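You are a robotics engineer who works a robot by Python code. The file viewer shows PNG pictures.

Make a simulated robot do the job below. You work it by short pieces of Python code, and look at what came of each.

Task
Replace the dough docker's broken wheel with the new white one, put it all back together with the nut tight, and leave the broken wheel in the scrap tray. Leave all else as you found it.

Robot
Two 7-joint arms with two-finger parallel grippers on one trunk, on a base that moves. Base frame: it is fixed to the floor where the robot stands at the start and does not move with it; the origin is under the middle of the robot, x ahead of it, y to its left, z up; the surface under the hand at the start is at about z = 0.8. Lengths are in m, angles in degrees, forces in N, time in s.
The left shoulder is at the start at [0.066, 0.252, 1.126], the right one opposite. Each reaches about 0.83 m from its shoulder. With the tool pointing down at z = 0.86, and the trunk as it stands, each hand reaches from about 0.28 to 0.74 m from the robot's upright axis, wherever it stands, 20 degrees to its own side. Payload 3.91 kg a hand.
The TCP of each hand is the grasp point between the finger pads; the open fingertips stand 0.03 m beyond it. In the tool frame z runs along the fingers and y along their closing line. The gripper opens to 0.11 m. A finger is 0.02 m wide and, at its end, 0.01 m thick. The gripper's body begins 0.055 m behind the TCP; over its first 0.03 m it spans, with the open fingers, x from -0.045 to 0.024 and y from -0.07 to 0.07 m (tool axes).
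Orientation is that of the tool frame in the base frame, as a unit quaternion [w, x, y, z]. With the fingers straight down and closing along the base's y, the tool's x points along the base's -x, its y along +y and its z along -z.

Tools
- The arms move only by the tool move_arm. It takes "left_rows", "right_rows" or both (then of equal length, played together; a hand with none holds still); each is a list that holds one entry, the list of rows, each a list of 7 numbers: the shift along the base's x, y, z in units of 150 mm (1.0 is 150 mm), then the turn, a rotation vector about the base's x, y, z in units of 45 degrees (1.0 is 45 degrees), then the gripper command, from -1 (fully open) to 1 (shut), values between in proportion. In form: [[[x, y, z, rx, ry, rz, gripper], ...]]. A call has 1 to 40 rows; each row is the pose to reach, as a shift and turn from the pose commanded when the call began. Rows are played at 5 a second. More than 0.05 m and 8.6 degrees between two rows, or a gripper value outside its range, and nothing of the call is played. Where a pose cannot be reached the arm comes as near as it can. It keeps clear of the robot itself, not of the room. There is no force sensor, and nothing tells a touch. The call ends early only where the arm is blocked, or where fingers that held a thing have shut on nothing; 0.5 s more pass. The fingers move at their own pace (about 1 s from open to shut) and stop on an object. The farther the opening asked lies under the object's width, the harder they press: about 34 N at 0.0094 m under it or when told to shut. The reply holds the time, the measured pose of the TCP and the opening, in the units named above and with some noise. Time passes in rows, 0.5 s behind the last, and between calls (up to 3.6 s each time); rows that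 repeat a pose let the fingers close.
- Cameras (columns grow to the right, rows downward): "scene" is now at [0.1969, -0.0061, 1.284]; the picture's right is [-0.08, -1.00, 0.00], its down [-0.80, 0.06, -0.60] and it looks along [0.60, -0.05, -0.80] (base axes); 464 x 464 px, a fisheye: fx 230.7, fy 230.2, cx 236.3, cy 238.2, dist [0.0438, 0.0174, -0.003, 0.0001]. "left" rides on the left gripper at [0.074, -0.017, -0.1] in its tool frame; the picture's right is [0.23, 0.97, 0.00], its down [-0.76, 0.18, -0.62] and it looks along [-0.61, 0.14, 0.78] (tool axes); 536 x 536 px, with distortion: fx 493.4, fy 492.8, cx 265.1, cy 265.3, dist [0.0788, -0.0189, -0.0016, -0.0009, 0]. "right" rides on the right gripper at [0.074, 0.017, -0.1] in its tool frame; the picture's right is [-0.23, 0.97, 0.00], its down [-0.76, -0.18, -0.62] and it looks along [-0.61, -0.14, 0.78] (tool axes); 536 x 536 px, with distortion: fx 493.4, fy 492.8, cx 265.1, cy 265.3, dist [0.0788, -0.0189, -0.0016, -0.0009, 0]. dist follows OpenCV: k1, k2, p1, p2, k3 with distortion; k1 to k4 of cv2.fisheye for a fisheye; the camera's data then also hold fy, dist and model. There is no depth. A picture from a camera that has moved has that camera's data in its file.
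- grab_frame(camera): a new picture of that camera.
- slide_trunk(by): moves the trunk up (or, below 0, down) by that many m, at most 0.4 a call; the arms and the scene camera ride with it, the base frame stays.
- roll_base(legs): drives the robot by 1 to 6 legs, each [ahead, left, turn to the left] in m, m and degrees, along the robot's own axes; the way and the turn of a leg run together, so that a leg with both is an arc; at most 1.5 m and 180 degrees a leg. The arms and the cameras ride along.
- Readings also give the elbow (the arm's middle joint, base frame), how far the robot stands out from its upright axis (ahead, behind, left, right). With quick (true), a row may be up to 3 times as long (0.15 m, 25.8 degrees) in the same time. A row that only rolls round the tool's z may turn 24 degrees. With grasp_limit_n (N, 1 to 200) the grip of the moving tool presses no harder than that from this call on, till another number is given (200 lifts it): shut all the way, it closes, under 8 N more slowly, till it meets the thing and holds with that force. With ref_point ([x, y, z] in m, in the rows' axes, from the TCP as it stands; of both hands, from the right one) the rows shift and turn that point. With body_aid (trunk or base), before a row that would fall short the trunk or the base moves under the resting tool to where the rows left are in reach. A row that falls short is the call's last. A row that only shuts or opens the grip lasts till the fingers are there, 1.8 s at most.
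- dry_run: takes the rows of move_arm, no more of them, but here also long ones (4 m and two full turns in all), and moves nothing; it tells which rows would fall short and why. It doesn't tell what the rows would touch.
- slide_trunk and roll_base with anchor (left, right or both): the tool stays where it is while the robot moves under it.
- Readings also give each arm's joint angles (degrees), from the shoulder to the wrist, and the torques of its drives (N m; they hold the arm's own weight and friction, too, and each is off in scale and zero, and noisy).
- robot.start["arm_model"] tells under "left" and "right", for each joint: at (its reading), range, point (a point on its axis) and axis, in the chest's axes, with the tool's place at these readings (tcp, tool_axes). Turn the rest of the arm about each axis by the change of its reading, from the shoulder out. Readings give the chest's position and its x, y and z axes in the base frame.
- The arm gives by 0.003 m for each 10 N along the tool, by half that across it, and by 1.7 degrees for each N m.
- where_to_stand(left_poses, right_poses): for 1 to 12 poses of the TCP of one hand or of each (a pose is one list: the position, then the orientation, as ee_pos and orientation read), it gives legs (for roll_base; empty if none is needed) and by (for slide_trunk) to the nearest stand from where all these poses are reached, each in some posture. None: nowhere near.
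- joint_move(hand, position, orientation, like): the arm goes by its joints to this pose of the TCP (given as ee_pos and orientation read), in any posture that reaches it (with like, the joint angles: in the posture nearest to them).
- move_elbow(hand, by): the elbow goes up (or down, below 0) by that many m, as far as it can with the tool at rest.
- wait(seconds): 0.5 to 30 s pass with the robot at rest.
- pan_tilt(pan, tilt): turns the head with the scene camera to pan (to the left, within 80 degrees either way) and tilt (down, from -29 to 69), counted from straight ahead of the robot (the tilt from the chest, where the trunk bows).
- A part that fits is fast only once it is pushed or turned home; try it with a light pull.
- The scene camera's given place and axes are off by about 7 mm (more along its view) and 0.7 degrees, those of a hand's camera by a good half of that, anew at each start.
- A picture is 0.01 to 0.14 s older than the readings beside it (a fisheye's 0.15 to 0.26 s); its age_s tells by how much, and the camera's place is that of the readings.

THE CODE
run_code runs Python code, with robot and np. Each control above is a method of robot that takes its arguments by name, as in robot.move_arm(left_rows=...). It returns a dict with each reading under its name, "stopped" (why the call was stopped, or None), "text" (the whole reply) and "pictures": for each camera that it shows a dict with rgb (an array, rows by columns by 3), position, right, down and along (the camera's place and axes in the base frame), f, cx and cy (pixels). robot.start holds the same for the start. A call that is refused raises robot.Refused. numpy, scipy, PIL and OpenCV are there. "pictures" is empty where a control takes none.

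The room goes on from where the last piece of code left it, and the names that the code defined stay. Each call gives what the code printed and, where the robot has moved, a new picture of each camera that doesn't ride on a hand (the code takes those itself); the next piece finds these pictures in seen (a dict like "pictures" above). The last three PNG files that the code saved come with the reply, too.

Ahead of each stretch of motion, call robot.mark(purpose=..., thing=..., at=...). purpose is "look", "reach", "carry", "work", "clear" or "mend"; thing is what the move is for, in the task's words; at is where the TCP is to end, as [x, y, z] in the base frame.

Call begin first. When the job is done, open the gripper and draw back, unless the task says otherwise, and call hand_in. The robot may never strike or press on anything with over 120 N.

Request:
begin()

```text
The code runs in /workdir/runs/start0.
time_s: 0.0
left_ee_pos: [0.3949, 0.1774, 1.1418]
left_orientation: [0.0, -0.001, 1.0, 0.0]
left_gripper_width: 0.1098
left_joint angles: [128.5, 40.1, -64.0, 115.3, 113.5, -115.2, 82.5]
left_joint torques: [16.33, -1.75, 6.15, -2.0, -0.14, 0.04, -0.16]
left_elbow: [0.3299, 0.4459, 1.1908]
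right_ee_pos: [0.4395, -0.236, 1.1601]
right_orientation: [-0.001, 0.001, 1.0, 0.0]
right_gripper_width: 0.1099
right_joint angles: [135.4, 46.5, -72.3, 105.4, -68.4, 115.2, -114.3]
right_joint torques: [10.69, -1.21, 3.88, -1.86, 0.13, 0.04, 0.19]
right_elbow: [0.302, -0.4754, 1.2125]
trunk travel left (down, up): [-0.39, 0.124]
robot x, y, heading: [0.0033, -0.0027, -0.1]
stands out: [0.488, 0.295, 0.52, 0.548]
chest position: [0.0484, 0.0002, 1.1363]
chest axes: [[0.8855, 0.0, -0.4646], [0.0, 1.0, 0.0], [0.4646, 0.0, 0.8855]]
head pan, tilt: [-4.5, 53.2]
at 0 s; pictures: scene
```

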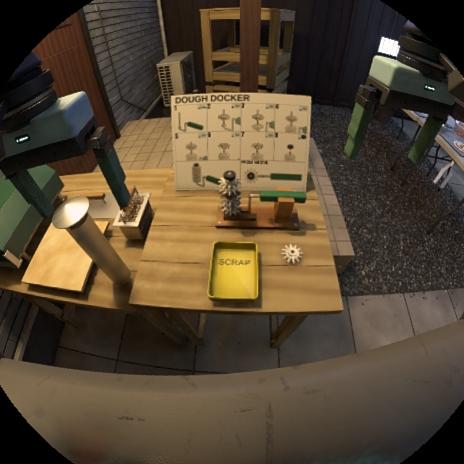

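```python
from PIL import Image
import cv2
print(robot.start.keys())
print(robot.start['text'])
print(robot.start['arm_model'])
def save(p,name,scale=2,crop=None):
    im=p['rgb'] if isinstance(p,dict) else p
    if crop: im=im[crop[1]:crop[3],crop[0]:crop[2]]
    im=cv2.resize(im,None,fx=scale,fy=scale,interpolation=cv2.INTER_CUBIC)
    Image.fromarray(im).save(name)
r=robot.grab_frame(camera='scene')
print(r.keys()); 
p=r['pictures']['scene']; print({k:v for k,v in p.items() if k!='rgb'})
save(p,'a.png',6,(160,85,325,240))
S0=p
L0=robot.grab_frame(camera='left')['pictures']['left']; save(L0,'l.png',1.5)
R0=robot.grab_frame(camera='right')['pictures']['right']; save(R0,'r.png',1.5)
```

```text
dict_keys(['stopped', 'text', 'time_s', 'left_ee_pos', 'left_orientation', 'left_gripper_width', 'left_joint angles', 'left_joint torques', 'left_elbow', 'right_ee_pos', 'right_orientation', 'right_gripper_width', 'right_joint angles', 'right_joint torques', 'right_elbow', 'trunk travel left (down, up)', 'robot x, y, heading', 'stands out', 'chest position', 'chest axes', 'head pan, tilt', 'pictures', 'arm_model'])
time_s: 0.0
left_ee_pos: [0.3949, 0.1774, 1.1418]
left_orientation: [0.0, -0.001, 1.0, 0.0]
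left_gripper_width: 0.1098
left_joint angles: [128.5, 40.1, -64.0, 115.3, 113.5, -115.2, 82.5]
left_joint torques: [16.33, -1.75, 6.15, -2.0, -0.14, 0.04, -0.16]
left_elbow: [0.3299, 0.4459, 1.1908]
right_ee_pos: [0.4395, -0.236, 1.1601]
right_orientation: [-0.001, 0.001, 1.0, 0.0]
right_gripper_width: 0.1099
right_joint angles: [135.4, 46.5, -72.3, 105.4, -68.4, 115.2, -114.3]
right_joint torques: [10.69, -1.21, 3.88, -1.86, 0.13, 0.04, 0.19]
right_elbow: [0.302, -0.4754, 1.2125]
trunk travel left (down, up): [-0.39, 0.124]
robot x, y, heading: [0.0033, -0.0027, -0.1]
stands out: [0.488, 0.295, 0.52, 0.548]
chest position: [0.0484, 0.0002, 1.1363]
chest axes: [[0.8855, 0.0, -0.4646], [0.0, 1.0, 0.0], [0.4646, 0.0, 0.8855]]
head pan, tilt: [-4.5, 53.2]
{'left': {'at': [128.51, 40.07, -64.04, 115.29, 113.45, -115.17, 82.53], 'range': [[-66.0, 170.0], [-23.0, 147.0], [-147.0, 147.0], [2.0, 144.0], [-164.0, 164.0], [-115.0, 115.0], [-172.0, 172.0]], 'point': [[0.02, 0.182, 0.0], [0.02, 0.252, 0.0], [0.0798, 0.3163, 0.0476], [0.2247, 0.4456, 0.1797], [0.2341, 0.366, 0.2441], [0.2147, 0.1786, 0.3343], [0.2403, 0.1786, 0.2856]], 'axis': [[0.0, -1.0, 0.0], [-0.6227, 0.0, 0.7825], [-0.5988, -0.6437, -0.4765], [0.7803, -0.335, -0.5281], [0.0928, 0.8971, -0.4319], [-0.8779, -0.1309, -0.4606], [-0.4646, 0.0003, 0.8855]], 'slides': [False, False, False, False, False, False, False], 'tcp': [0.303, 0.1786, 0.166], 'tool_axes': [[-0.8855, -0.0009, -0.4646], [-0.0007, 1.0, -0.0007], [0.4646, -0.0003, -0.8855]]}, 'right': {'at': [135.36, 46.48, -72.33, 105.41, -68.38, 115.16, -114.25], 'range': [[-66.0, 170.0], [-23.0, 147.0], [-147.0, 147.0], [2.0, 144.0], [-164.0, 164.0], [-115.0, 115.0], [-172.0, 172.0]], 'point': [[0.02, -0.182, 0.0], [0.02, -0.252, 0.0], [0.0683, -0.3244, 0.0489], [0.1891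, -0.4736, 0.1842], [0.2182, -0.4083, 0.258], [0.2456, -0.2359, 0.3728], [0.2712, -0.2359, 0.3241]], 'axis': [[0.0, -1.0, 0.0], [0.7115, 0.0, -0.7026], [0.4838, -0.7251, 0.49], [-0.8326, -0.209, 0.5129], [0.1313, 0.8252, 0.5494], [-0.807, 0.4109, -0.4242], [0.4653, 0.0, -0.8851]], 'slides': [False, False, False, False, False, False, False], 'tcp': [0.334, -0.2359, 0.2046], 'tool_axes': [[-0.8851, 0.0001, -0.4653], [0.0001, 1.0, 0.0001], [0.4653, 0.0, -0.8851]]}}
dict_keys(['stopped', 'text', 'taken', 'pictures'])
{'position': array([ 0.1969, -0.0061,  1.284 ]), 'right': array([-0.0782, -0.9969,  0.    ]), 'down': array([-0.798 ,  0.0626, -0.5993]), 'along': array([ 0.5975, -0.0469, -0.8005]), 'f': 230.7, 'cx': 236.3, 'cy': 238.2, 'fy': 230.2, 'dist': array([ 0.0438,  0.0174, -0.003 ,  0.0001]), 'model': 'fisheye', 'age_s': 0.215}
at 0 s; pictures: a.png, l.png, r.png
```

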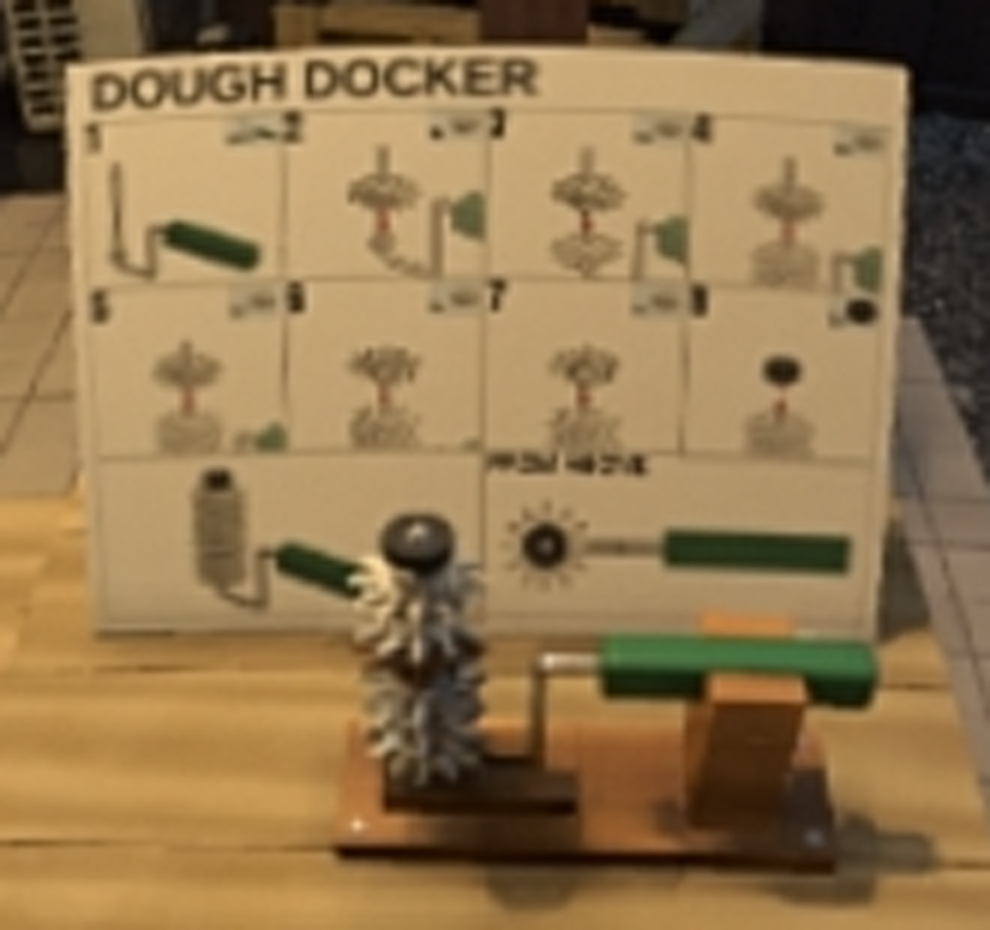

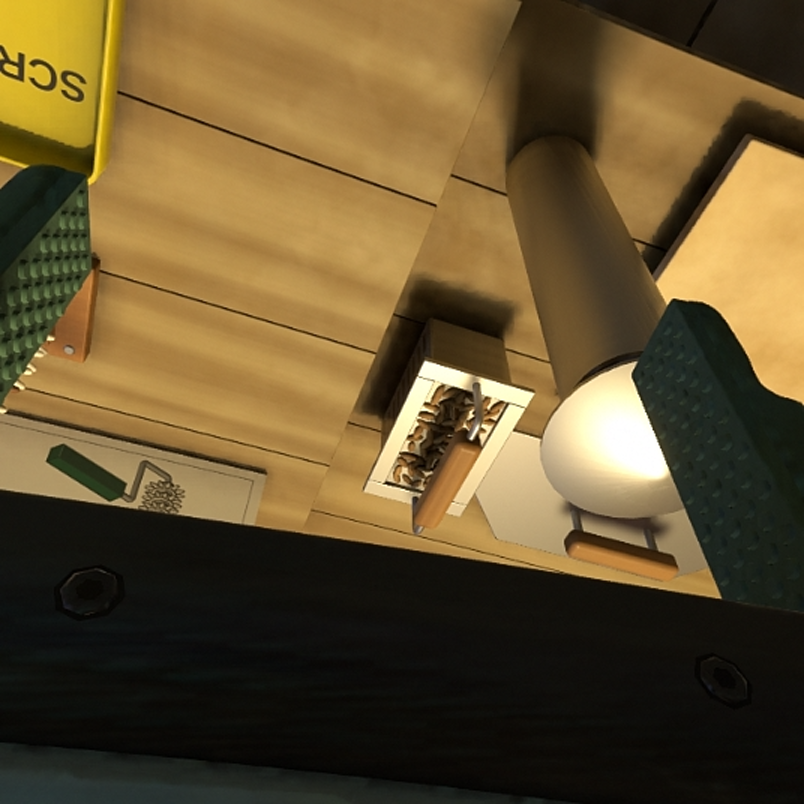

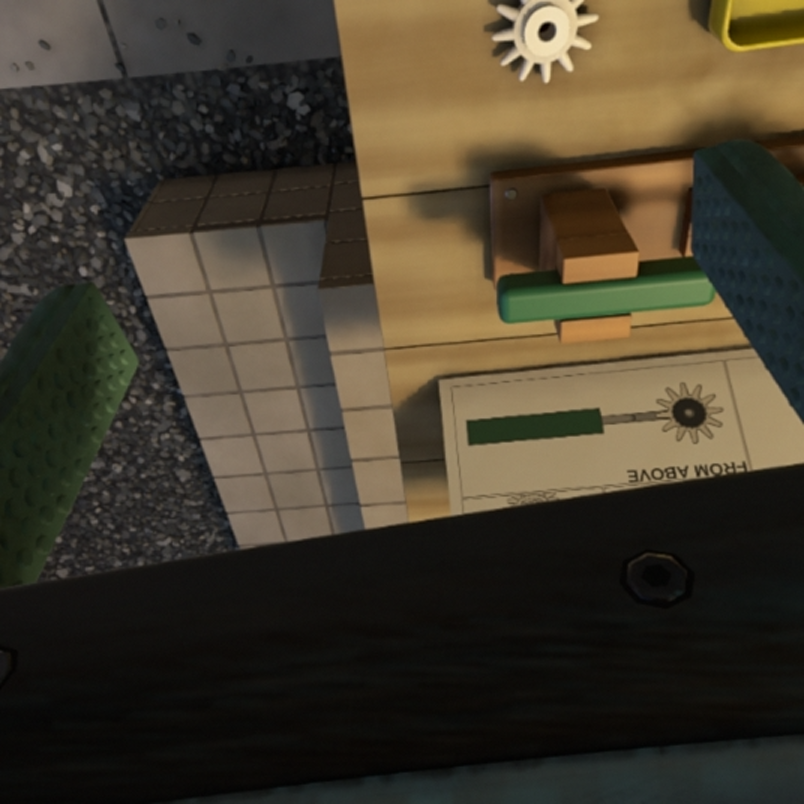

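```python
from scipy.spatial.transform import Rotation as Rot
def K(p): return np.array([[p['f'],0,p['cx']],[0,p.get('fy',p['f']),p['cy']],[0,0,1.]])
def Rc(p):
    M=np.stack([p['right'],p['down'],p['along']],1); u,s,vt=np.linalg.svd(M); return u@vt
def ray(p,uv):
    uv=np.array(uv,float).reshape(-1,1,2)
    if p.get('model')=='fisheye': n=cv2.fisheye.undistortPoints(uv,K(p),np.array(p['dist'],float))
    else: n=cv2.undistortPoints(uv,K(p),np.array(p['dist'],float))
    n=n.reshape(-1,2); d=np.c_[n,np.ones(len(n))]@Rc(p).T
    return (d/np.linalg.norm(d,axis=1)[:,None]).squeeze()
def onz(p,uv,z):
    d=np.atleast_2d(ray(p,uv)); o=np.array(p['position'])
    return (o+d*((z-o[2])/d[:,2])[:,None]).squeeze()
def proj(p,X):
    X=(np.atleast_2d(X)-np.array(p['position']))@Rc(p)
    if p.get('model')=='fisheye': uv,_=cv2.fisheye.projectPoints(X.reshape(-1,1,3),np.zeros(3),np.zeros(3),K(p),np.array(p['dist'],float))
    else: uv,_=cv2.projectPoints(X.reshape(-1,1,3),np.zeros(3),np.zeros(3),K(p),np.array(p['dist'],float))
    return uv.reshape(-1,2).squeeze()
def tri(obs):
    A=np.zeros((3,3));b=np.zeros(3)
    for p,uv in obs:
        d=ray(p,uv);P=np.eye(3)-np.outer(d,d);A+=P;b+=P@np.array(p['position'])
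    X=np.linalg.solve(A,b)
    return X,[np.round(proj(p,X)-uv,1) for p,uv in obs]
def avg(cam,n=8):
    ps=[robot.grab_frame(camera=cam)['pictures'][cam] for i in range(n)]
    p=dict(ps[-1]); p['rgb']=np.clip(np.mean([q['rgb'].astype(float) for q in ps],0)+.5,0,255).astype(np.uint8)
    for k in ['position','right','down','along']: p[k]=np.mean([q[k] for q in ps],0)
    return p
np.set_printoptions(precision=4,suppress=True)
import time;t=time.time()
S0=avg('scene',16);print(time.time()-t)
save(S0,'a.png',9,(205,160,315,270))
save(S0,'b.png',2.2)
print({k:v for k,v in R0.items() if k!='rgb'})
print(tri([(S0,(292,253.5)),(R0,(547/1.5,31/1.5))]))
print(tri([(S0,(160+815/6,85+835/6)),(R0,(510/1.5,194/1.5))]))
print(tri([(S0,(160+357/6,85+824/6)),(L0,(68/1.5,349/1.5))]))
```

```text
4.193504333496094
{'position': array([ 0.3651, -0.2191,  1.2616]), 'right': array([0.2288, 0.9735, 0.0002]), 'down': array([ 0.7611, -0.179 ,  0.6234]), 'along': array([ 0.607 , -0.1425, -0.7819]), 'f': 493.4, 'cx': 265.1, 'cy': 265.3, 'fy': 492.8, 'dist': array([ 0.0788, -0.0189, -0.0016, -0.0009,  0.    ]), 'model': 'radial', 'age_s': 0.025}
(array([ 0.4797, -0.1632,  0.8276]), [array([0.5, 0.6]), array([1.6, 1.7])])
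(array([ 0.5635, -0.193 ,  0.8328]), [array([0.9, 1.1]), array([2.9, 2.9])])
(array([0.6571, 0.0055, 0.7856]), [array([ 0.6, -7.2]), array([  6.7, -18.7])])
at 0 s; pictures: a.png, b.png
```

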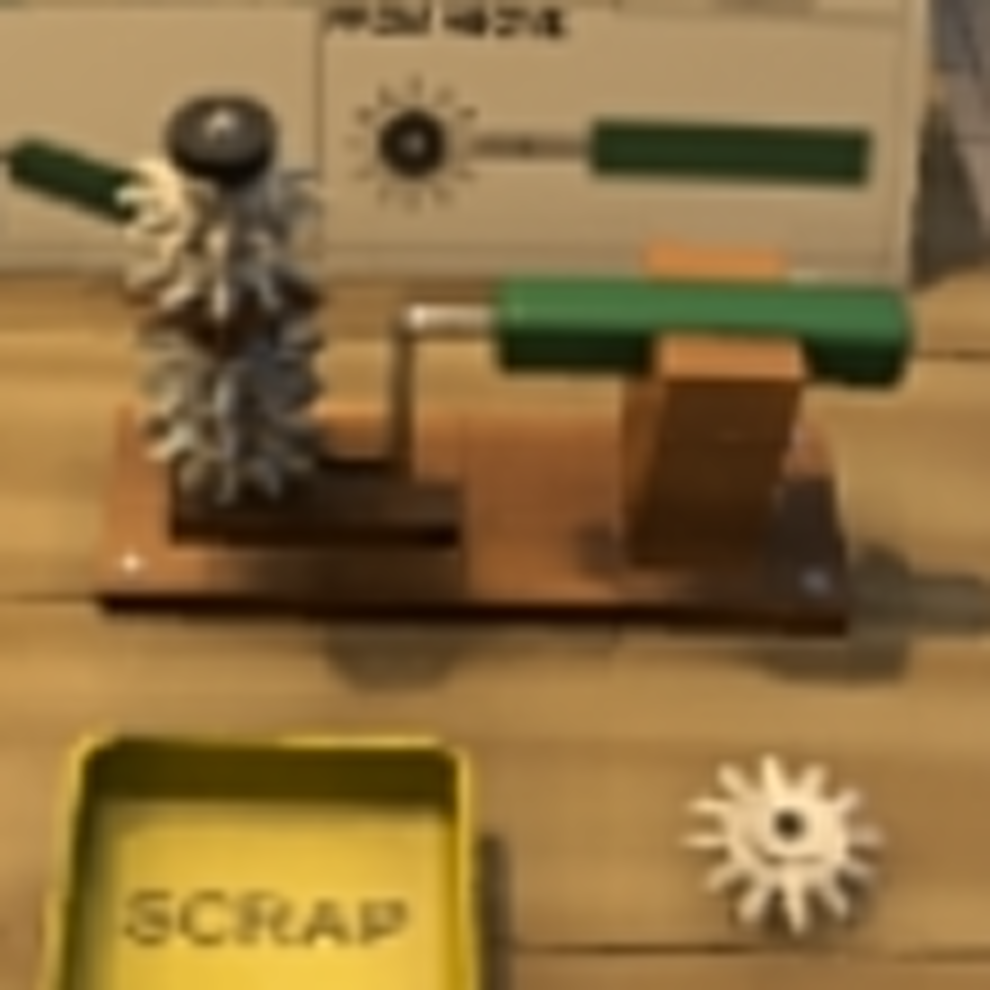

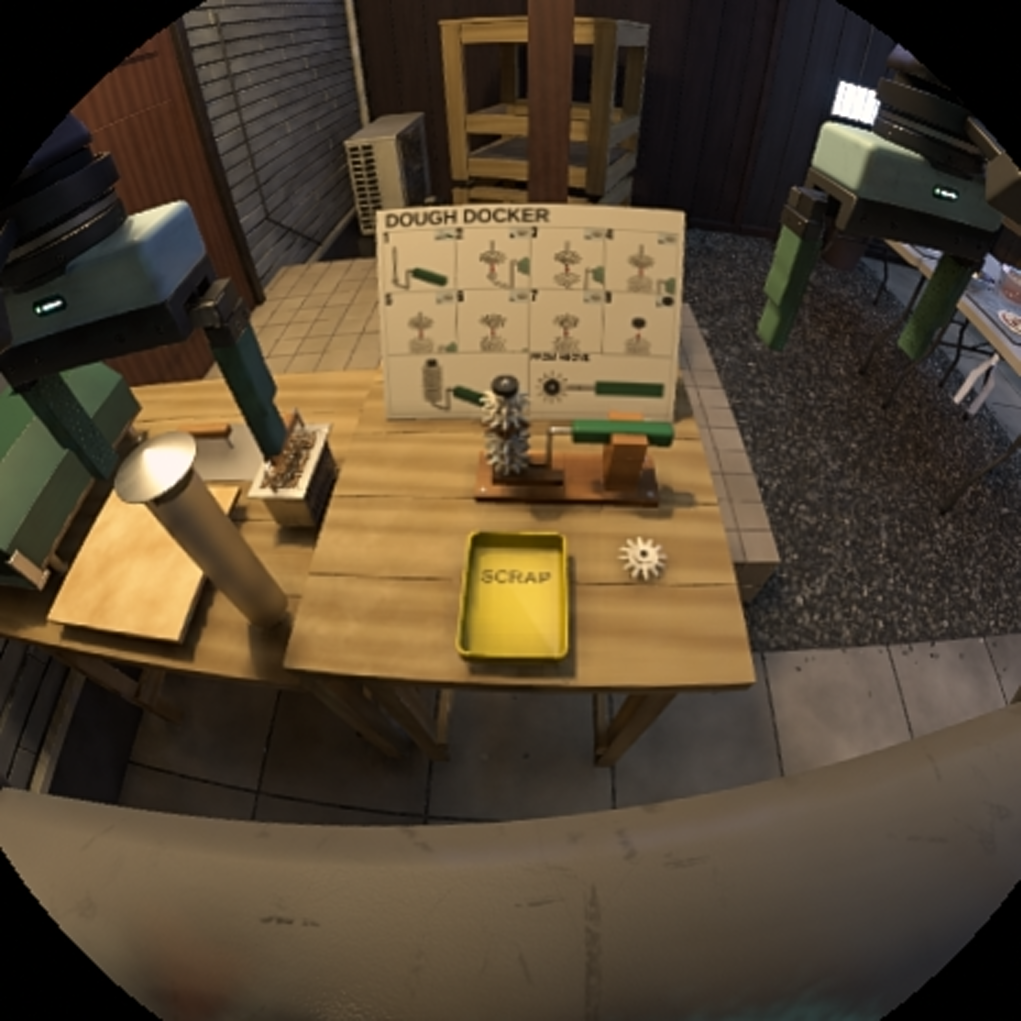

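```python
def a2(u,v): return (205+(u+.5)/9-.5,160+(v+.5)/9-.5)
def b2(u,v): return ((u+.5)/2.2-.5,(v+.5)/2.2-.5)
def r2(u,v): return ((u+.5)/1.5-.5,(v+.5)/1.5-.5)
print('new wheel',tri([(S0,a2(789,823)),(R0,r2(547,31))]))
print('screw',tri([(S0,a2(815,580)),(R0,r2(510,194))]))
print('handle end',tri([(S0,a2(908,322)),(R0,r2(500,303))]))
print('post corner',tri([(S0,a2(803,378)),(R0,r2(563,260))]))
print('post corner',tri([(S0,a2(665,376)),(R0,r2(637,253))]))
for n,uv in dict(tl=(285,665),tr=(752,683),trayBL=(458,655),trayBR=(568,658),trayTL=(470,535),trayTR=(567,535),cardL=(387,418),cardR=(675,420),edge=(712,450),edgeL=(345,460),tower=(270,612)).items():
    print(n,onz(S0,b2(*uv),0.80),onz(S0,b2(*uv),0.83))
for z in [0.9,0.94,0.96,0.98,1.0,1.02]:
    print(z,'nut',onz(S0,a2(222,125),z), 'handle',onz(S0,a2(415,318),z),onz(S0,a2(900,318),z))
print(onz(S0,a2(100,598),.815),onz(S0,a2(845,615),.815),onz(S0,a2(125,410),.815))
for z in [1.0,1.05,1.1]: print(onz(S0,b2(378,210),z),onz(S0,b2(685,212),z))
```

```text
new wheel (array([ 0.4788, -0.1631,  0.837 ]), [array([1.1, 1.2]), array([3.6, 3.6])])
screw (array([ 0.5651, -0.1924,  0.8306]), [array([1.1, 1.3]), array([3.6, 3.5])])
handle end (array([ 0.5921, -0.2106,  0.907 ]), [array([1.1, 1.5]), array([3.8, 3.9])])
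post corner (array([ 0.5728, -0.1748,  0.9066]), [array([0.9, 1.2]), array([3.1, 3.3])])
post corner (array([ 0.5773, -0.1373,  0.9059]), [array([0.6, 0.9]), array([2.2, 2.4])])
tl [0.3919 0.229  0.8   ] [0.3798 0.2145 0.83  ]
tr [ 0.3339 -0.2583  0.8   ] [ 0.3254 -0.2426  0.83  ]
trayBL [0.3974 0.042  0.8   ] [0.3849 0.039  0.83  ]
trayBR [ 0.3856 -0.0693  0.8   ] [ 0.3739 -0.0654  0.83  ]
trayTL [0.5476 0.0259 0.8   ] [0.5259 0.024  0.83  ]
trayTR [ 0.5387 -0.0878  0.8   ] [ 0.5175 -0.0828  0.83  ]
cardL [0.7694 0.146  0.8   ] [0.7339 0.1365 0.83  ]
cardR [ 0.7333 -0.2772  0.8   ] [ 0.7    -0.2604  0.83  ]
edge [ 0.6687 -0.3149  0.8   ] [ 0.6395 -0.2957  0.83  ]
edgeL [0.6881 0.1977 0.8   ] [0.6577 0.185  0.83  ]
tower [0.4567 0.2584 0.8   ] [0.4406 0.242  0.83  ]
0.9 nut [ 0.7043 -0.0266  0.9   ] handle [ 0.6134 -0.0741  0.9   ] [ 0.6065 -0.2111  0.9   ]
0.94 nut [ 0.6515 -0.0245  0.94  ] handle [ 0.57  -0.067  0.94 ] [ 0.5638 -0.1897  0.94  ]
0.96 nut [ 0.6251 -0.0234  0.96  ] handle [ 0.5483 -0.0635  0.96  ] [ 0.5425 -0.1791  0.96  ]
0.98 nut [ 0.5986 -0.0224  0.98  ] handle [ 0.5266 -0.06    0.98  ] [ 0.5212 -0.1684  0.98  ]
1.0 nut [ 0.5722 -0.0213  1.    ] handle [ 0.5049 -0.0564  1.    ] [ 0.4998 -0.1577  1.    ]
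1.02 nut [ 0.5458 -0.0202  1.02  ] handle [ 0.4832 -0.0529  1.02  ] [ 0.4785 -0.147   1.02  ]
[0.5916 0.0178 0.815 ] [ 0.5685 -0.2028  0.815 ] [0.6695 0.0082 0.815 ]
[1.1123 0.171  1.    ] [ 1.0714 -0.3645  1.    ]
[0.9511 0.1398 1.05  ] [ 0.9174 -0.3014  1.05  ]
[0.79   0.1086 1.1   ] [ 0.7635 -0.2383  1.1   ]
at 0 s; pictures: none, as the robot has not moved
```

```python
print('tower top',tri([(S0,b2(157,466)),(L0,r2(632,436))]))
print('tower base',tri([(S0,b2(268,626)),(L0,r2(550,136))]))
print('box corner',tri([(S0,b2(303,497)),(L0,r2(424,361))]))
print('box corner',tri([(S0,b2(248,495)),(L0,r2(535,392))]))
print('plate corner',tri([(S0,a2(100,595)),(L0,r2(97,258))]))
print('card corner',tri([(S0,b2(387,418)),(L0,r2(267,471))]))
print('card corner',tri([(S0,b2(675,420)),(R0,r2(440,380))]))
for h in ['left','right']:
    p=np.array(robot.start[h+'_ee_pos'])
    rows=[list((np.array(t)-p)/.15)+[0,0,0,-1] for t in [(0.58,-0.022,1.10),(0.595,-0.022,1.06),(0.595,-0.022,0.99),(0.595,-0.022,0.92)]]
    print(robot.dry_run(**{h+'_rows':[rows]})['text'])
```

```text
tower top (array([0.5128, 0.3155, 0.9898]), [array([-0.1,  0.1]), array([-0.2,  0.2])])
tower base (array([0.4763, 0.3046, 0.7184]), [array([-1. ,  1.1]), array([-3.4,  2.7])])
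box corner (array([0.6352, 0.2548, 0.7867]), [array([-0.3,  0.7]), array([-1.3,  1.5])])
box corner (array([0.6518, 0.3486, 0.7793]), [array([-0.8,  1.2]), array([-2.8,  2.7])])
plate corner (array([0.5981, 0.0208, 0.8011]), [array([-0.8,  1.8]), array([-3.5,  4.3])])
card corner (array([0.7869, 0.1529, 0.7801]), [array([-0.4,  1.2]), array([-1.7,  2.8])])
card corner (array([ 0.6954, -0.2618,  0.8296]), [array([0.8, 1.1]), array([2.6, 2.8])])
every row is in reach
every row is in reach
at 0 s; pictures: scene
```

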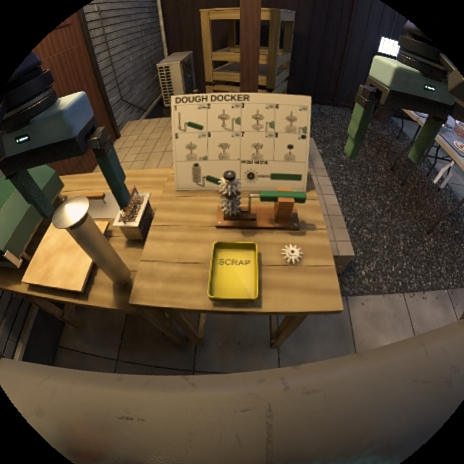

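```python
from scipy.interpolate import PchipInterpolator
RD=Rot.from_quat([0,1,0,0])
def Rq(q): return Rot.from_quat([q[1],q[2],q[3],q[0]])
def g_of(w): return float(np.clip(1-2*w/0.11,-1,1))
CMD={h:dict(p=np.array(robot.start[h+'_ee_pos'],float),yaw=0.0,w=0.11) for h in ['left','right']}
LAST=robot.start; LOG=[]
def path(h,wps,v=0.035,vr=8.0,nmin=3,ease=2.0):
    """wps: (pos,yaw,width[,speed per row]); smooth path with ease in/out"""
    c=CMD[h]; P=[np.r_[c['p'],c['yaw'],c['w']]]; T=[0]; 
    for w in wps:
        q=np.r_[np.array(w[0],float),w[1],w[2]]; vv=w[3] if len(w)>3 else v
        T.append(T[-1]+max(np.linalg.norm(q[:3]-P[-1][:3])/vv,abs(q[3]-P[-1][3])/vr,0.7)); P.append(q)
    P=np.array(P);T=np.array(T); f=PchipInterpolator(T,P,axis=0)
    n=max(nmin,int(np.ceil(T[-1]+ease*0.7)))
    while True:
        k=np.arange(n)+.5; s=np.minimum(1,np.minimum(k,n-k)/ease+0.1); s=np.cumsum(s)/s.sum()*T[-1]
        Q=f(s); Q[-1]=P[-1]; D=np.diff(np.vstack([P[0],Q]),axis=0)
        if np.linalg.norm(D[:,:3],axis=1).max()<0.048 and np.abs(D[:,3]).max()<max(8.5,vr+.4): return Q
        n+=1
def rows_of(h,Q):
    c=CMD[h]
    return [[float(x) for x in list((q[:3]-c['p'])/.15)+[0,0,(q[3]-c['yaw'])/45,g_of(q[4])]] for q in Q]
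def err(r,h):
    c=CMD[h]; e=(Rq(r[h+'_orientation'])*(Rot.from_euler('z',c['yaw'],degrees=True)*RD).inv()).as_rotvec(degrees=True)
    return (np.array(r[h+'_ee_pos'])-c['p'])*1000,e
def show(r,h):
    dp,e=err(r,h)
    print(h,'t',r['time_s'],'stop',r['stopped'],'pos',r[h+'_ee_pos'],'yaw',round(CMD[h]['yaw'],1),'dmm',np.round(dp,1),'drot',np.round(e,1),'w',r[h+'_gripper_width'],'\n   q',r[h+'_joint angles'],'tq',r[h+'_joint torques'],'elb',r[h+'_elbow'])
def play(quiet=False,**kw):
    global LAST
    Qs={h:np.array(kw.pop(h)) for h in ['left','right'] if h in kw}
    n=max(len(q) for q in Qs.values())
    for h in Qs: Qs[h]=np.vstack([Qs[h]]+[Qs[h][-1]]*(n-len(Qs[h])))
    r=robot.move_arm(**{h+'_rows':[rows_of(h,Q)] for h,Q in Qs.items()},**kw)
    for h,Q in Qs.items():
        CMD[h]=dict(p=Q[-1,:3].copy(),yaw=float(Q[-1,3]),w=float(Q[-1,4]))
        if not quiet: show(r,h)
    if r['stopped']: print('STOPPED',r['text'])
    LAST=r; LOG.append(({h:dict(CMD[h]) for h in CMD},r)); return r
def dry(h,Q): print(robot.dry_run(**{h+'_rows':[rows_of(h,Q)]})['text'])
PICS={}
def snap(name,cam,n=4):
    p=avg(cam,n); p['cmd']={h:dict(CMD[h]) for h in CMD}; p['r']={k:v for k,v in LAST.items() if k!='pictures'}; p['cam']=cam; PICS[name]=p; return p
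snap('L0','left');snap('R0','right');PICS['S0']=S0
robot.mark(purpose='reach',thing='nut',at=[0.595,-0.022,1.0])
r=play(left=path('left',[((0.54,0.055,1.07),-65,0.11)]))
print(r['text'])
save(snap('L1','left'),'l.png',2)
```

```text
left t 2.4 stop None pos [0.5389, 0.0562, 1.0705] yaw -65.0 dmm [-1.1  1.2  0.5] drot [ 0.1 -0.1 -0.1] w 0.1098 
   q [130.0, 16.1, -84.6, 79.7, 100.1, -100.8, 0.1] tq [21.92, -0.07, 6.76, -0.58, -0.22, 0.1, -0.15] elb [0.3879, 0.3162, 1.198]
time_s: 2.4
left_ee_pos: [0.5389, 0.0562, 1.0705]
left_orientation: [0.0, 0.538, 0.843, 0.001]
left_gripper_width: 0.1098
left_joint angles: [130.0, 16.1, -84.6, 79.7, 100.1, -100.8, 0.1]
left_joint torques: [21.92, -0.07, 6.76, -0.58, -0.22, 0.1, -0.15]
left_elbow: [0.3879, 0.3162, 1.198]
right_ee_pos: [0.4395, -0.2359, 1.1602]
right_orientation: [0.0, 0.001, 1.0, 0.0]
right_gripper_width: 0.1099
right_joint angles: [135.4, 46.4, -72.3, 105.4, -68.3, 115.2, -114.2]
right_joint torques: [10.59, -0.77, 3.77, -2.03, 0.12, -0.02, 0.17]
right_elbow: [0.3, -0.4712, 1.2111]
left joints allow a turn about the tool's z of: [170.0, -200.0]
trunk travel left (down, up): [-0.39, 0.124]
robot x, y, heading: [0.0033, -0.0027, -0.1]
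stands out: [0.607, 0.295, 0.384, 0.548]
chest position: [0.0485, 0.0003, 1.1359]
chest axes: [[0.8852, 0.0, -0.4652], [0.0, 1.0, 0.0], [0.4652, 0.0, 0.8852]]
head pan, tilt: [-4.5, 53.2]
at 2 s; pictures: scene, l.png
```

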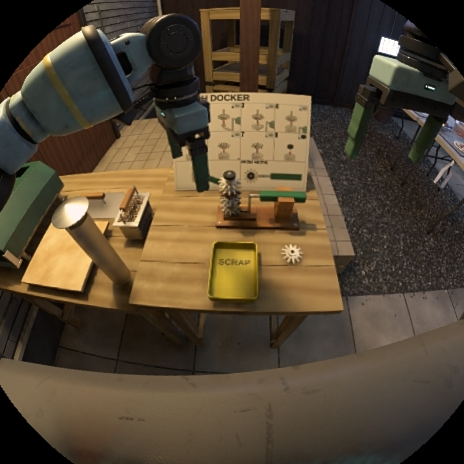

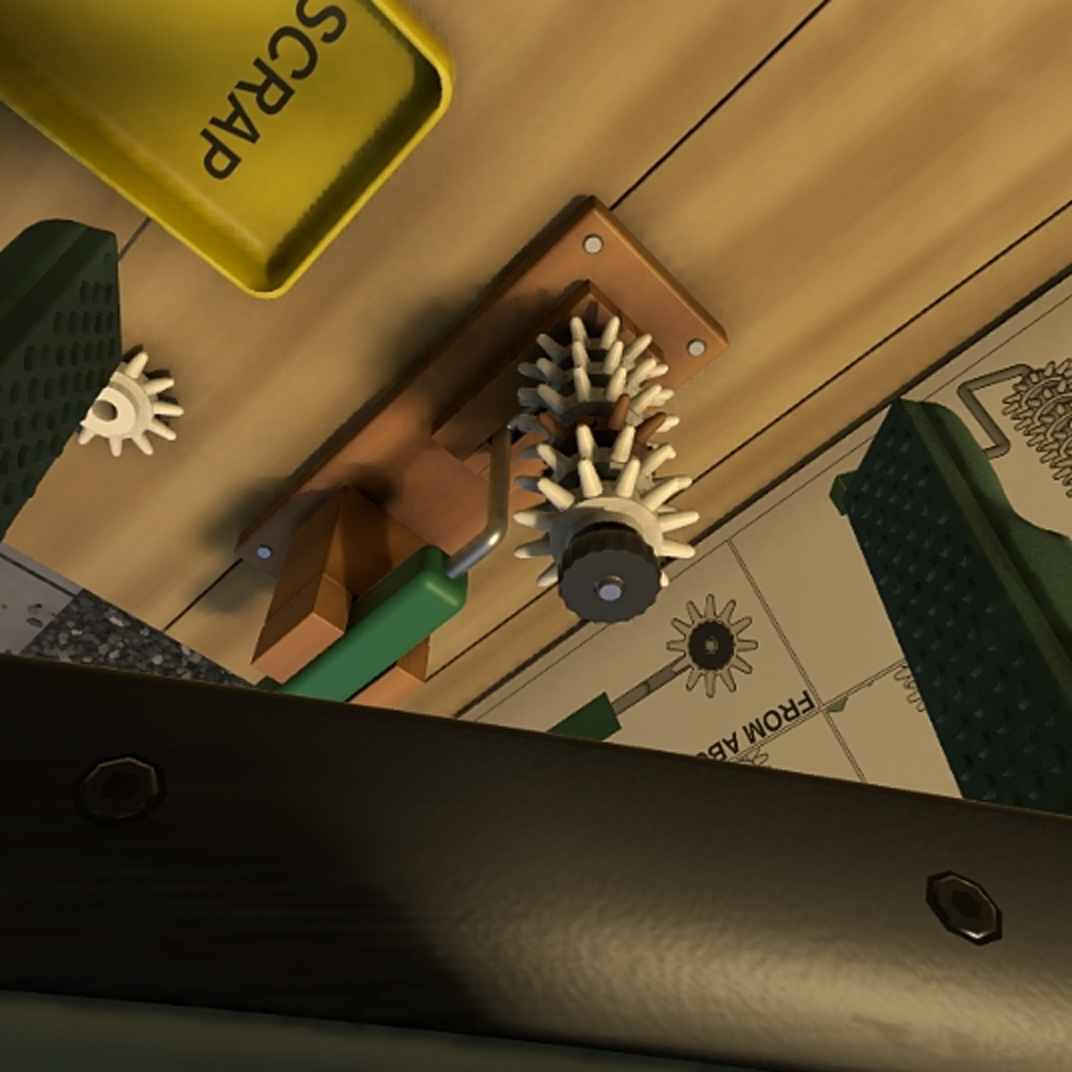

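```python
L1=PICS['L1']
def x2(u,v): return ((u+.5)/2-.5,(v+.5)/2-.5)
def crop(p,name,c,half=60,scale=8,pts=None):
    x0=int(round(c[0]-half));y0=int(round(c[1]-half))
    im=cv2.copyMakeBorder(p['rgb'],300,300,300,300,cv2.BORDER_CONSTANT)[y0+300:y0+300+2*half,x0+300:x0+300+2*half]
    im=cv2.resize(im,None,fx=scale,fy=scale,interpolation=cv2.INTER_CUBIC)
    if pts is not None:
        for u,v in np.atleast_2d(pts): cv2.circle(im,(int(round((u-x0+.5)*scale-.5)),int(round((v-y0+.5)*scale-.5))),2,(255,0,0),-1)
    Image.fromarray(im).save(name)
    return lambda u,v:(x0+(u+.5)/scale-.5,y0+(v+.5)/scale-.5)
cL1=crop(L1,'a.png',(303,235),85,6)
print('tip',tri([(S0,a2(221,119)),(L1,x2(609,592))]))
print('screwL',tri([(PICS['L0'],r2(68,349)),(L1,x2(696,348))]))
print('screw',tri([(S0,a2(130,561)),(L1,x2(593,244))]))
print('screwR',tri([(R0,r2(510,194)),(L1,x2(264,552))]))
print('new',tri([(R0,r2(547,31)),(L1,x2(103,411))]))
```

```text
tip (array([ 0.6312, -0.023 ,  0.9565]), [array([-0.2,  0.3]), array([0.1, 1.4])])
screwL (array([0.6656, 0.0057, 0.8086]), [array([-0., -0.]), array([ 0., -0.])])
screw (array([0.605 , 0.0113, 0.8126]), [array([-1. ,  0.8]), array([-0.7,  4.6])])
screwR (array([ 0.5752, -0.1948,  0.8095]), [array([-0.2,  4.7]), array([-2.8, -3.7])])
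new (array([ 0.4858, -0.1638,  0.8143]), [array([-0.8,  6. ]), array([-3.9, -4.2])])
at 2 s; pictures: a.png
```

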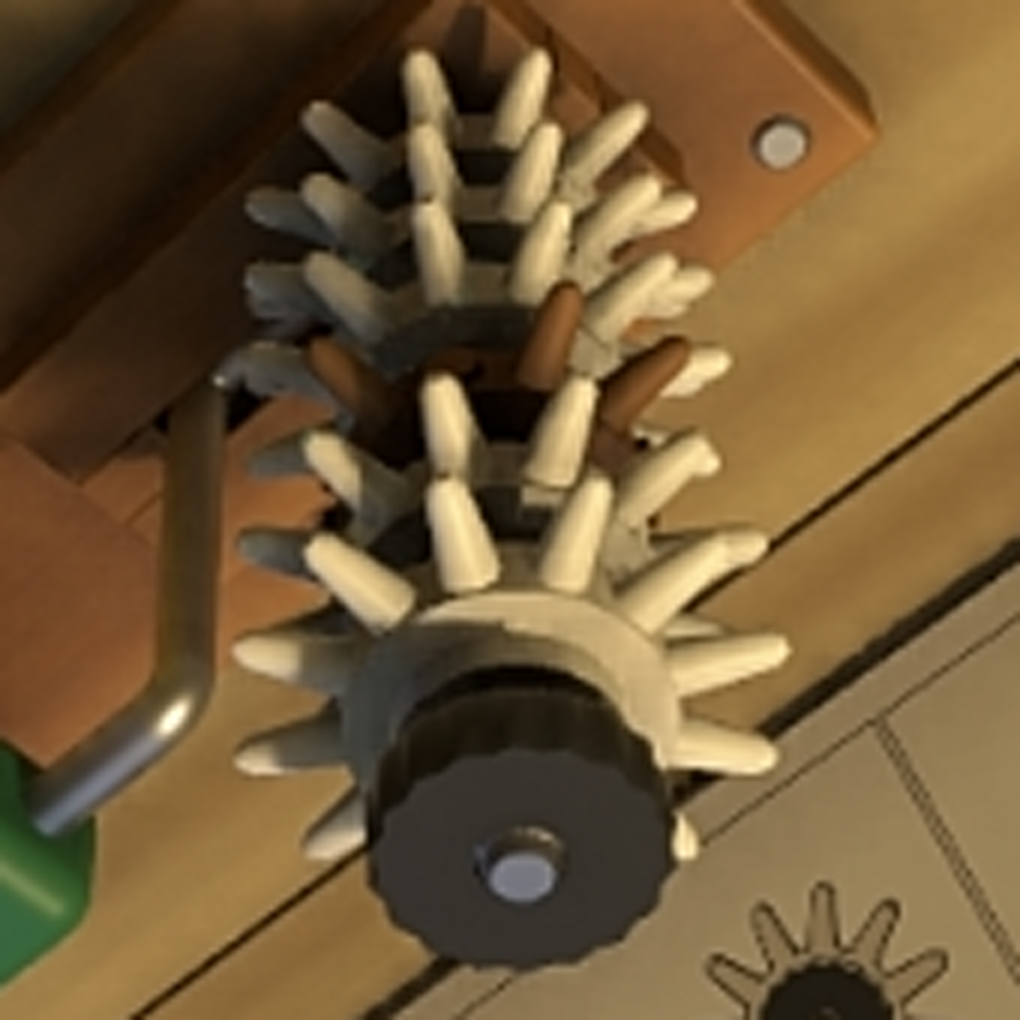

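```python
for x in [0.635,0.645,0.655,0.67]:
  for h in ['left','right']:
    c=CMD[h]
    Q=np.array([[x,-0.023,z,c['yaw'],0.08] for z in [1.05,1.0,0.95,0.90]])
    print(x,h,end=' ');dry(h,Q)
```

```text
0.635 left left hand would fall short: row 1 (row 1: the arm would meet the robot's body; short by 0.004 m and 0.0 degrees; another posture of the arm reaches the last pose; with body_aid the robot looks for a place from which the rows are in reach)
0.635 right every row is in reach
0.645 left left hand would fall short: row 1, 2, 3, 4 (row 1: the arm would meet the robot's body; short by 0.012 m and 0.0 degrees; another posture of the arm reaches the last pose; with body_aid the robot looks for a place from which the rows are in reach)
0.645 right every row is in reach
0.655 left left hand would fall short: row 1, 2, 3, 4 (row 1: the arm is stretched; short by 0.021 m and 0.0 degrees; the last pose is in reach with the trunk moved by -0.1 m; with body_aid the robot looks for a place from which the rows are in reach)
0.655 right every row is in reach
0.67 left left hand would fall short: row 1, 2, 3, 4 (row 1: the arm would meet the robot's body; short by 0.036 m and 0.0 degrees; no clear posture reaches the last pose from here; it does with the base 0.1 m ahead and 0.0 to the left; it does with the tool turned by [-10.0, -28.0, 0.0] degrees about the base axes; with body_aid the robot looks for a place from which the rows are in reach)
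0.67 right right hand would fall short: row 1, 2, 4 (row 1: the arm is stretched; short by 0.017 m and 0.0 degrees; the last pose is in reach with the trunk moved by -0.05 m; with body_aid the robot looks for a place from which the rows are in reach)
at 2 s; pictures: scene
```

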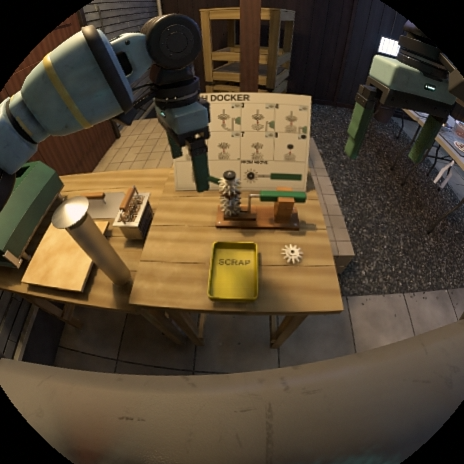

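```python
f=crop(S0,'a.png',(230,335),100,5)
for uv in [(603,765),(440,757),(425,757),(175,720)]: print(onz(S0,b2(*uv),0))
for uv in [(670,692),(400,690),(330,682)]: print('leg top',onz(S0,b2(*uv),0.7),onz(S0,b2(*uv),0.6))
for uv in [(200,818),(350,826),(500,818),(650,793),(800,760)]: print('silhouette',onz(S0,b2(*uv),0.0),onz(S0,b2(*uv),0.3),onz(S0,b2(*uv),0.8))
```

```text
[ 0.4003 -0.226   0.    ]
[0.4524 0.1738 0.    ]
[0.4537 0.2115 0.    ]
[0.5398 0.9507 0.    ]
leg top [ 0.3666 -0.2005  0.7   ] [ 0.3956 -0.2338  0.6   ]
leg top [0.3964 0.1233 0.7   ] [0.4305 0.1454 0.6   ]
leg top [0.4087 0.2132 0.7   ] [0.445  0.2507 0.6   ]
silhouette [0.2741 0.8183 0.    ] [0.2561 0.6257 0.3   ] [0.226  0.3046 0.8   ]
silhouette [0.281  0.3993 0.    ] [0.2613 0.3046 0.3   ] [0.2286 0.1467 0.8   ]
silhouette [0.2934 0.0348 0.    ] [0.2708 0.0253 0.3   ] [0.2333 0.0093 0.8   ]
silhouette [ 0.3146 -0.3319  0.    ] [ 0.2871 -0.2558  0.3   ] [ 0.2413 -0.1289  0.8   ]
silhouette [ 0.3233 -0.7552  0.    ] [ 0.2937 -0.5802  0.3   ] [ 0.2445 -0.2885  0.8   ]
at 2 s; pictures: a.png
```

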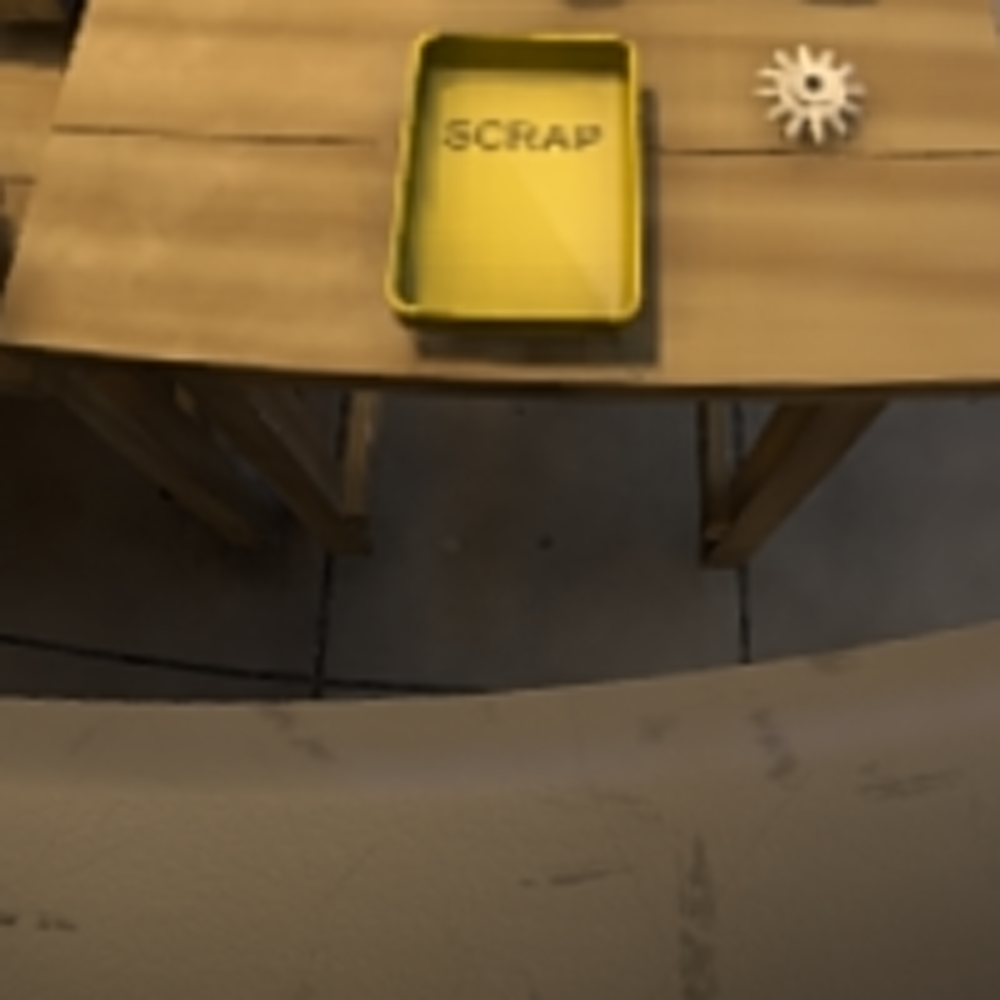

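```python
robot.mark(purpose='reach',thing='nut',at=[0.631,-0.023,0.97])
r=robot.roll_base(legs=[[0.05,-0.02,0]]); LAST=r
print(r['text'])
def resync(h,r=None):
    r=r or LAST
    dp,e=err(r,h); CMD[h]['p']=np.array(r[h+'_ee_pos'],float); CMD[h]['yaw']+=e[2]; print(h,CMD[h],e)
resync('left');resync('right')
save(snap('L2','left'),'l.png',2); save(snap('R2','right'),'r.png',2); snap('S2','scene',8);
```

```text
time_s: 3.9
left_ee_pos: [0.5873, 0.0366, 1.0706]
left_orientation: [-0.001, 0.536, 0.844, 0.001]
left_gripper_width: 0.1098
left_joint angles: [129.9, 16.2, -84.6, 79.7, 100.1, -100.8, 0.1]
left_joint torques: [22.37, -0.48, 7.02, -0.93, -0.2, 0.06, -0.21]
left_elbow: [0.4357, 0.2925, 1.1963]
right_ee_pos: [0.4859, -0.257, 1.162]
right_orientation: [0.0, 0.001, 1.0, 0.0]
right_gripper_width: 0.1099
right_joint angles: [135.4, 46.5, -72.3, 105.4, -68.3, 115.2, -114.2]
right_joint torques: [10.58, -1.17, 3.69, -1.64, 0.09, -0.01, 0.17]
right_elbow: [0.3497, -0.4922, 1.2114]
trunk travel left (down, up): [-0.39, 0.124]
robot x, y, heading: [0.0531, -0.0178, -0.2]
stands out: [0.607, 0.295, 0.385, 0.548]
chest position: [0.0952, -0.0196, 1.1356]
chest axes: [[0.8855, 0.0, -0.4646], [-0.0001, 1.0, -0.0002], [0.4646, 0.0002, 0.8855]]
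head pan, tilt: [-4.5, 53.2]
left {'p': array([0.5873, 0.0366, 1.0706]), 'yaw': np.float64(-64.83690000805947), 'w': 0.11} [0.1582 0.0351 0.1631]
right {'p': array([ 0.4859, -0.257 ,  1.162 ]), 'yaw': np.float64(-0.11459152082900122), 'w': 0.11} [ 0.      0.     -0.1146]
at 4 s; pictures: scene, l.png, r.png
```

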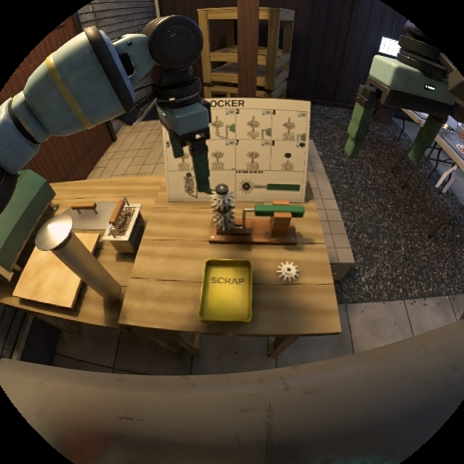

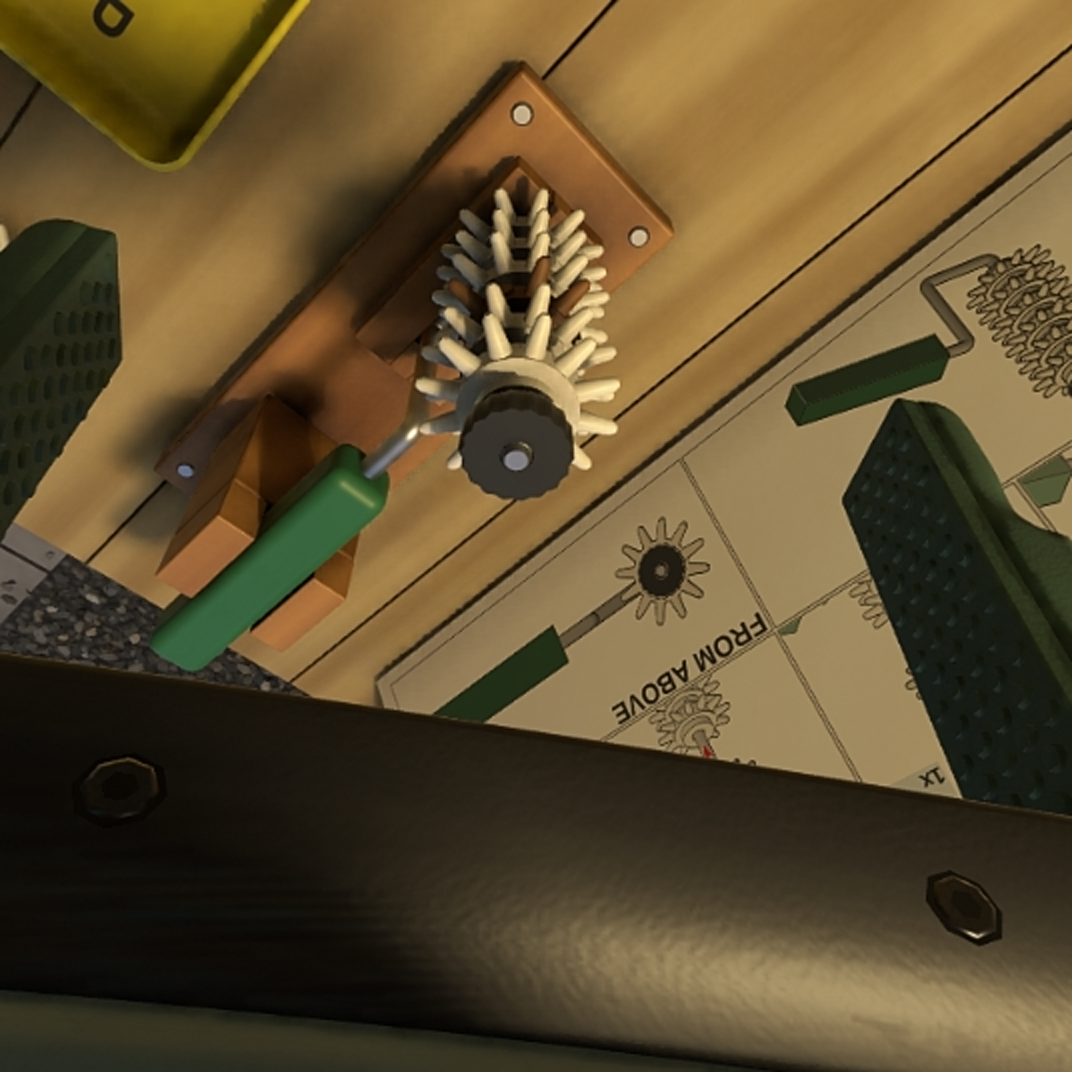

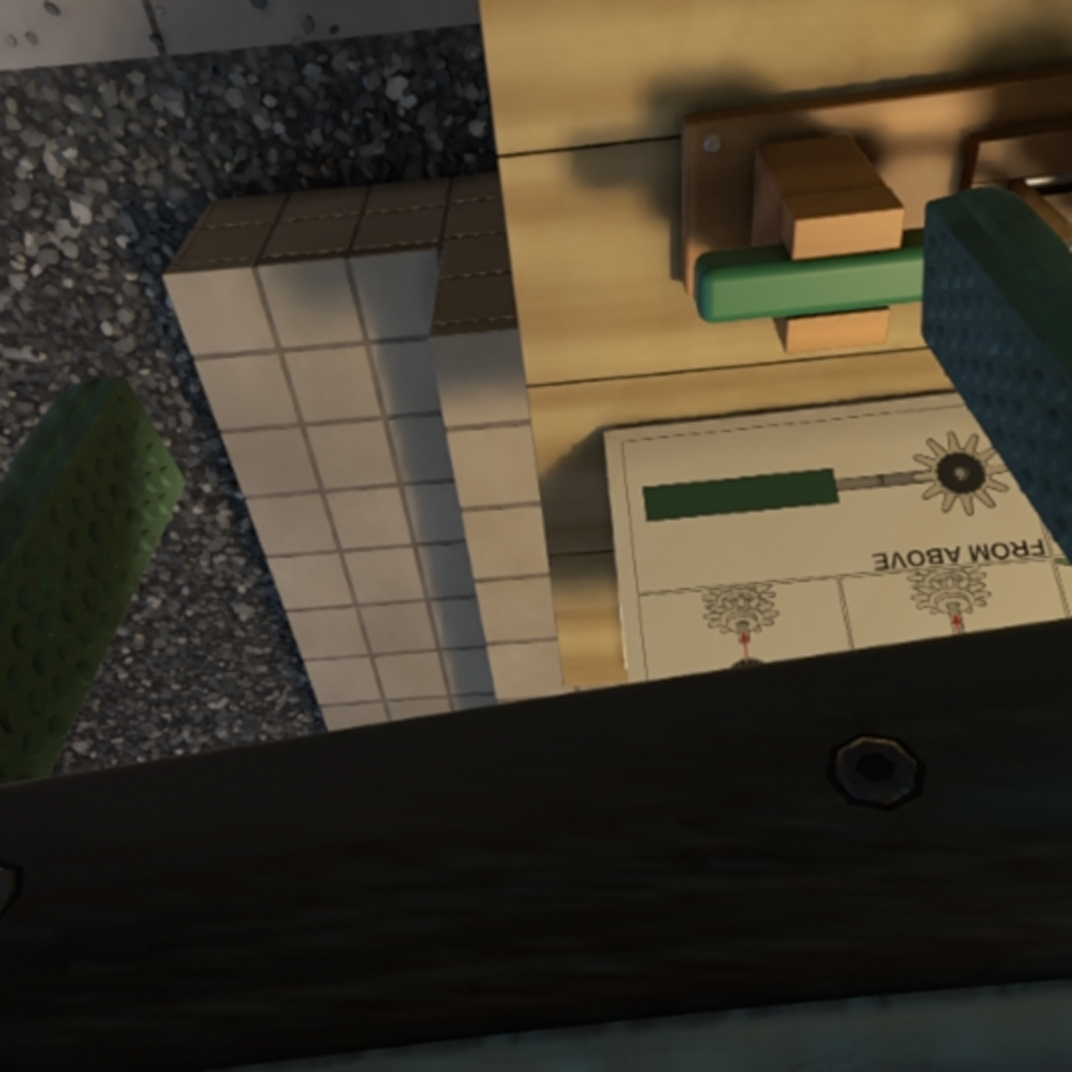

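```python
L2=PICS['L2']
print('tip',tri([(L2,x2(515,460)),(L1,x2(609,592))]))
r=play(left=path('left',[((0.622,-0.012,1.035),-140,0.085)]))
save(snap('L3','left'),'l.png',2)
```

```text
tip (array([ 0.6234, -0.015 ,  0.9676]), [array([-0.2,  0.1]), array([ 0.2, -0.1])])
left t 6.4 stop None pos [0.6226, -0.0118, 1.0345] yaw -140.0 dmm [ 0.6  0.2 -0.5] drot [ 0.3  0.2 -0. ] w 0.085 
   q [124.8, 5.5, -83.3, 64.9, 93.3, -99.9, -80.0] tq [23.11, 0.13, 6.07, 0.11, -0.25, 0.16, -0.14] elb [0.4456, 0.2364, 1.1692]
at 6 s; pictures: scene, l.png
```

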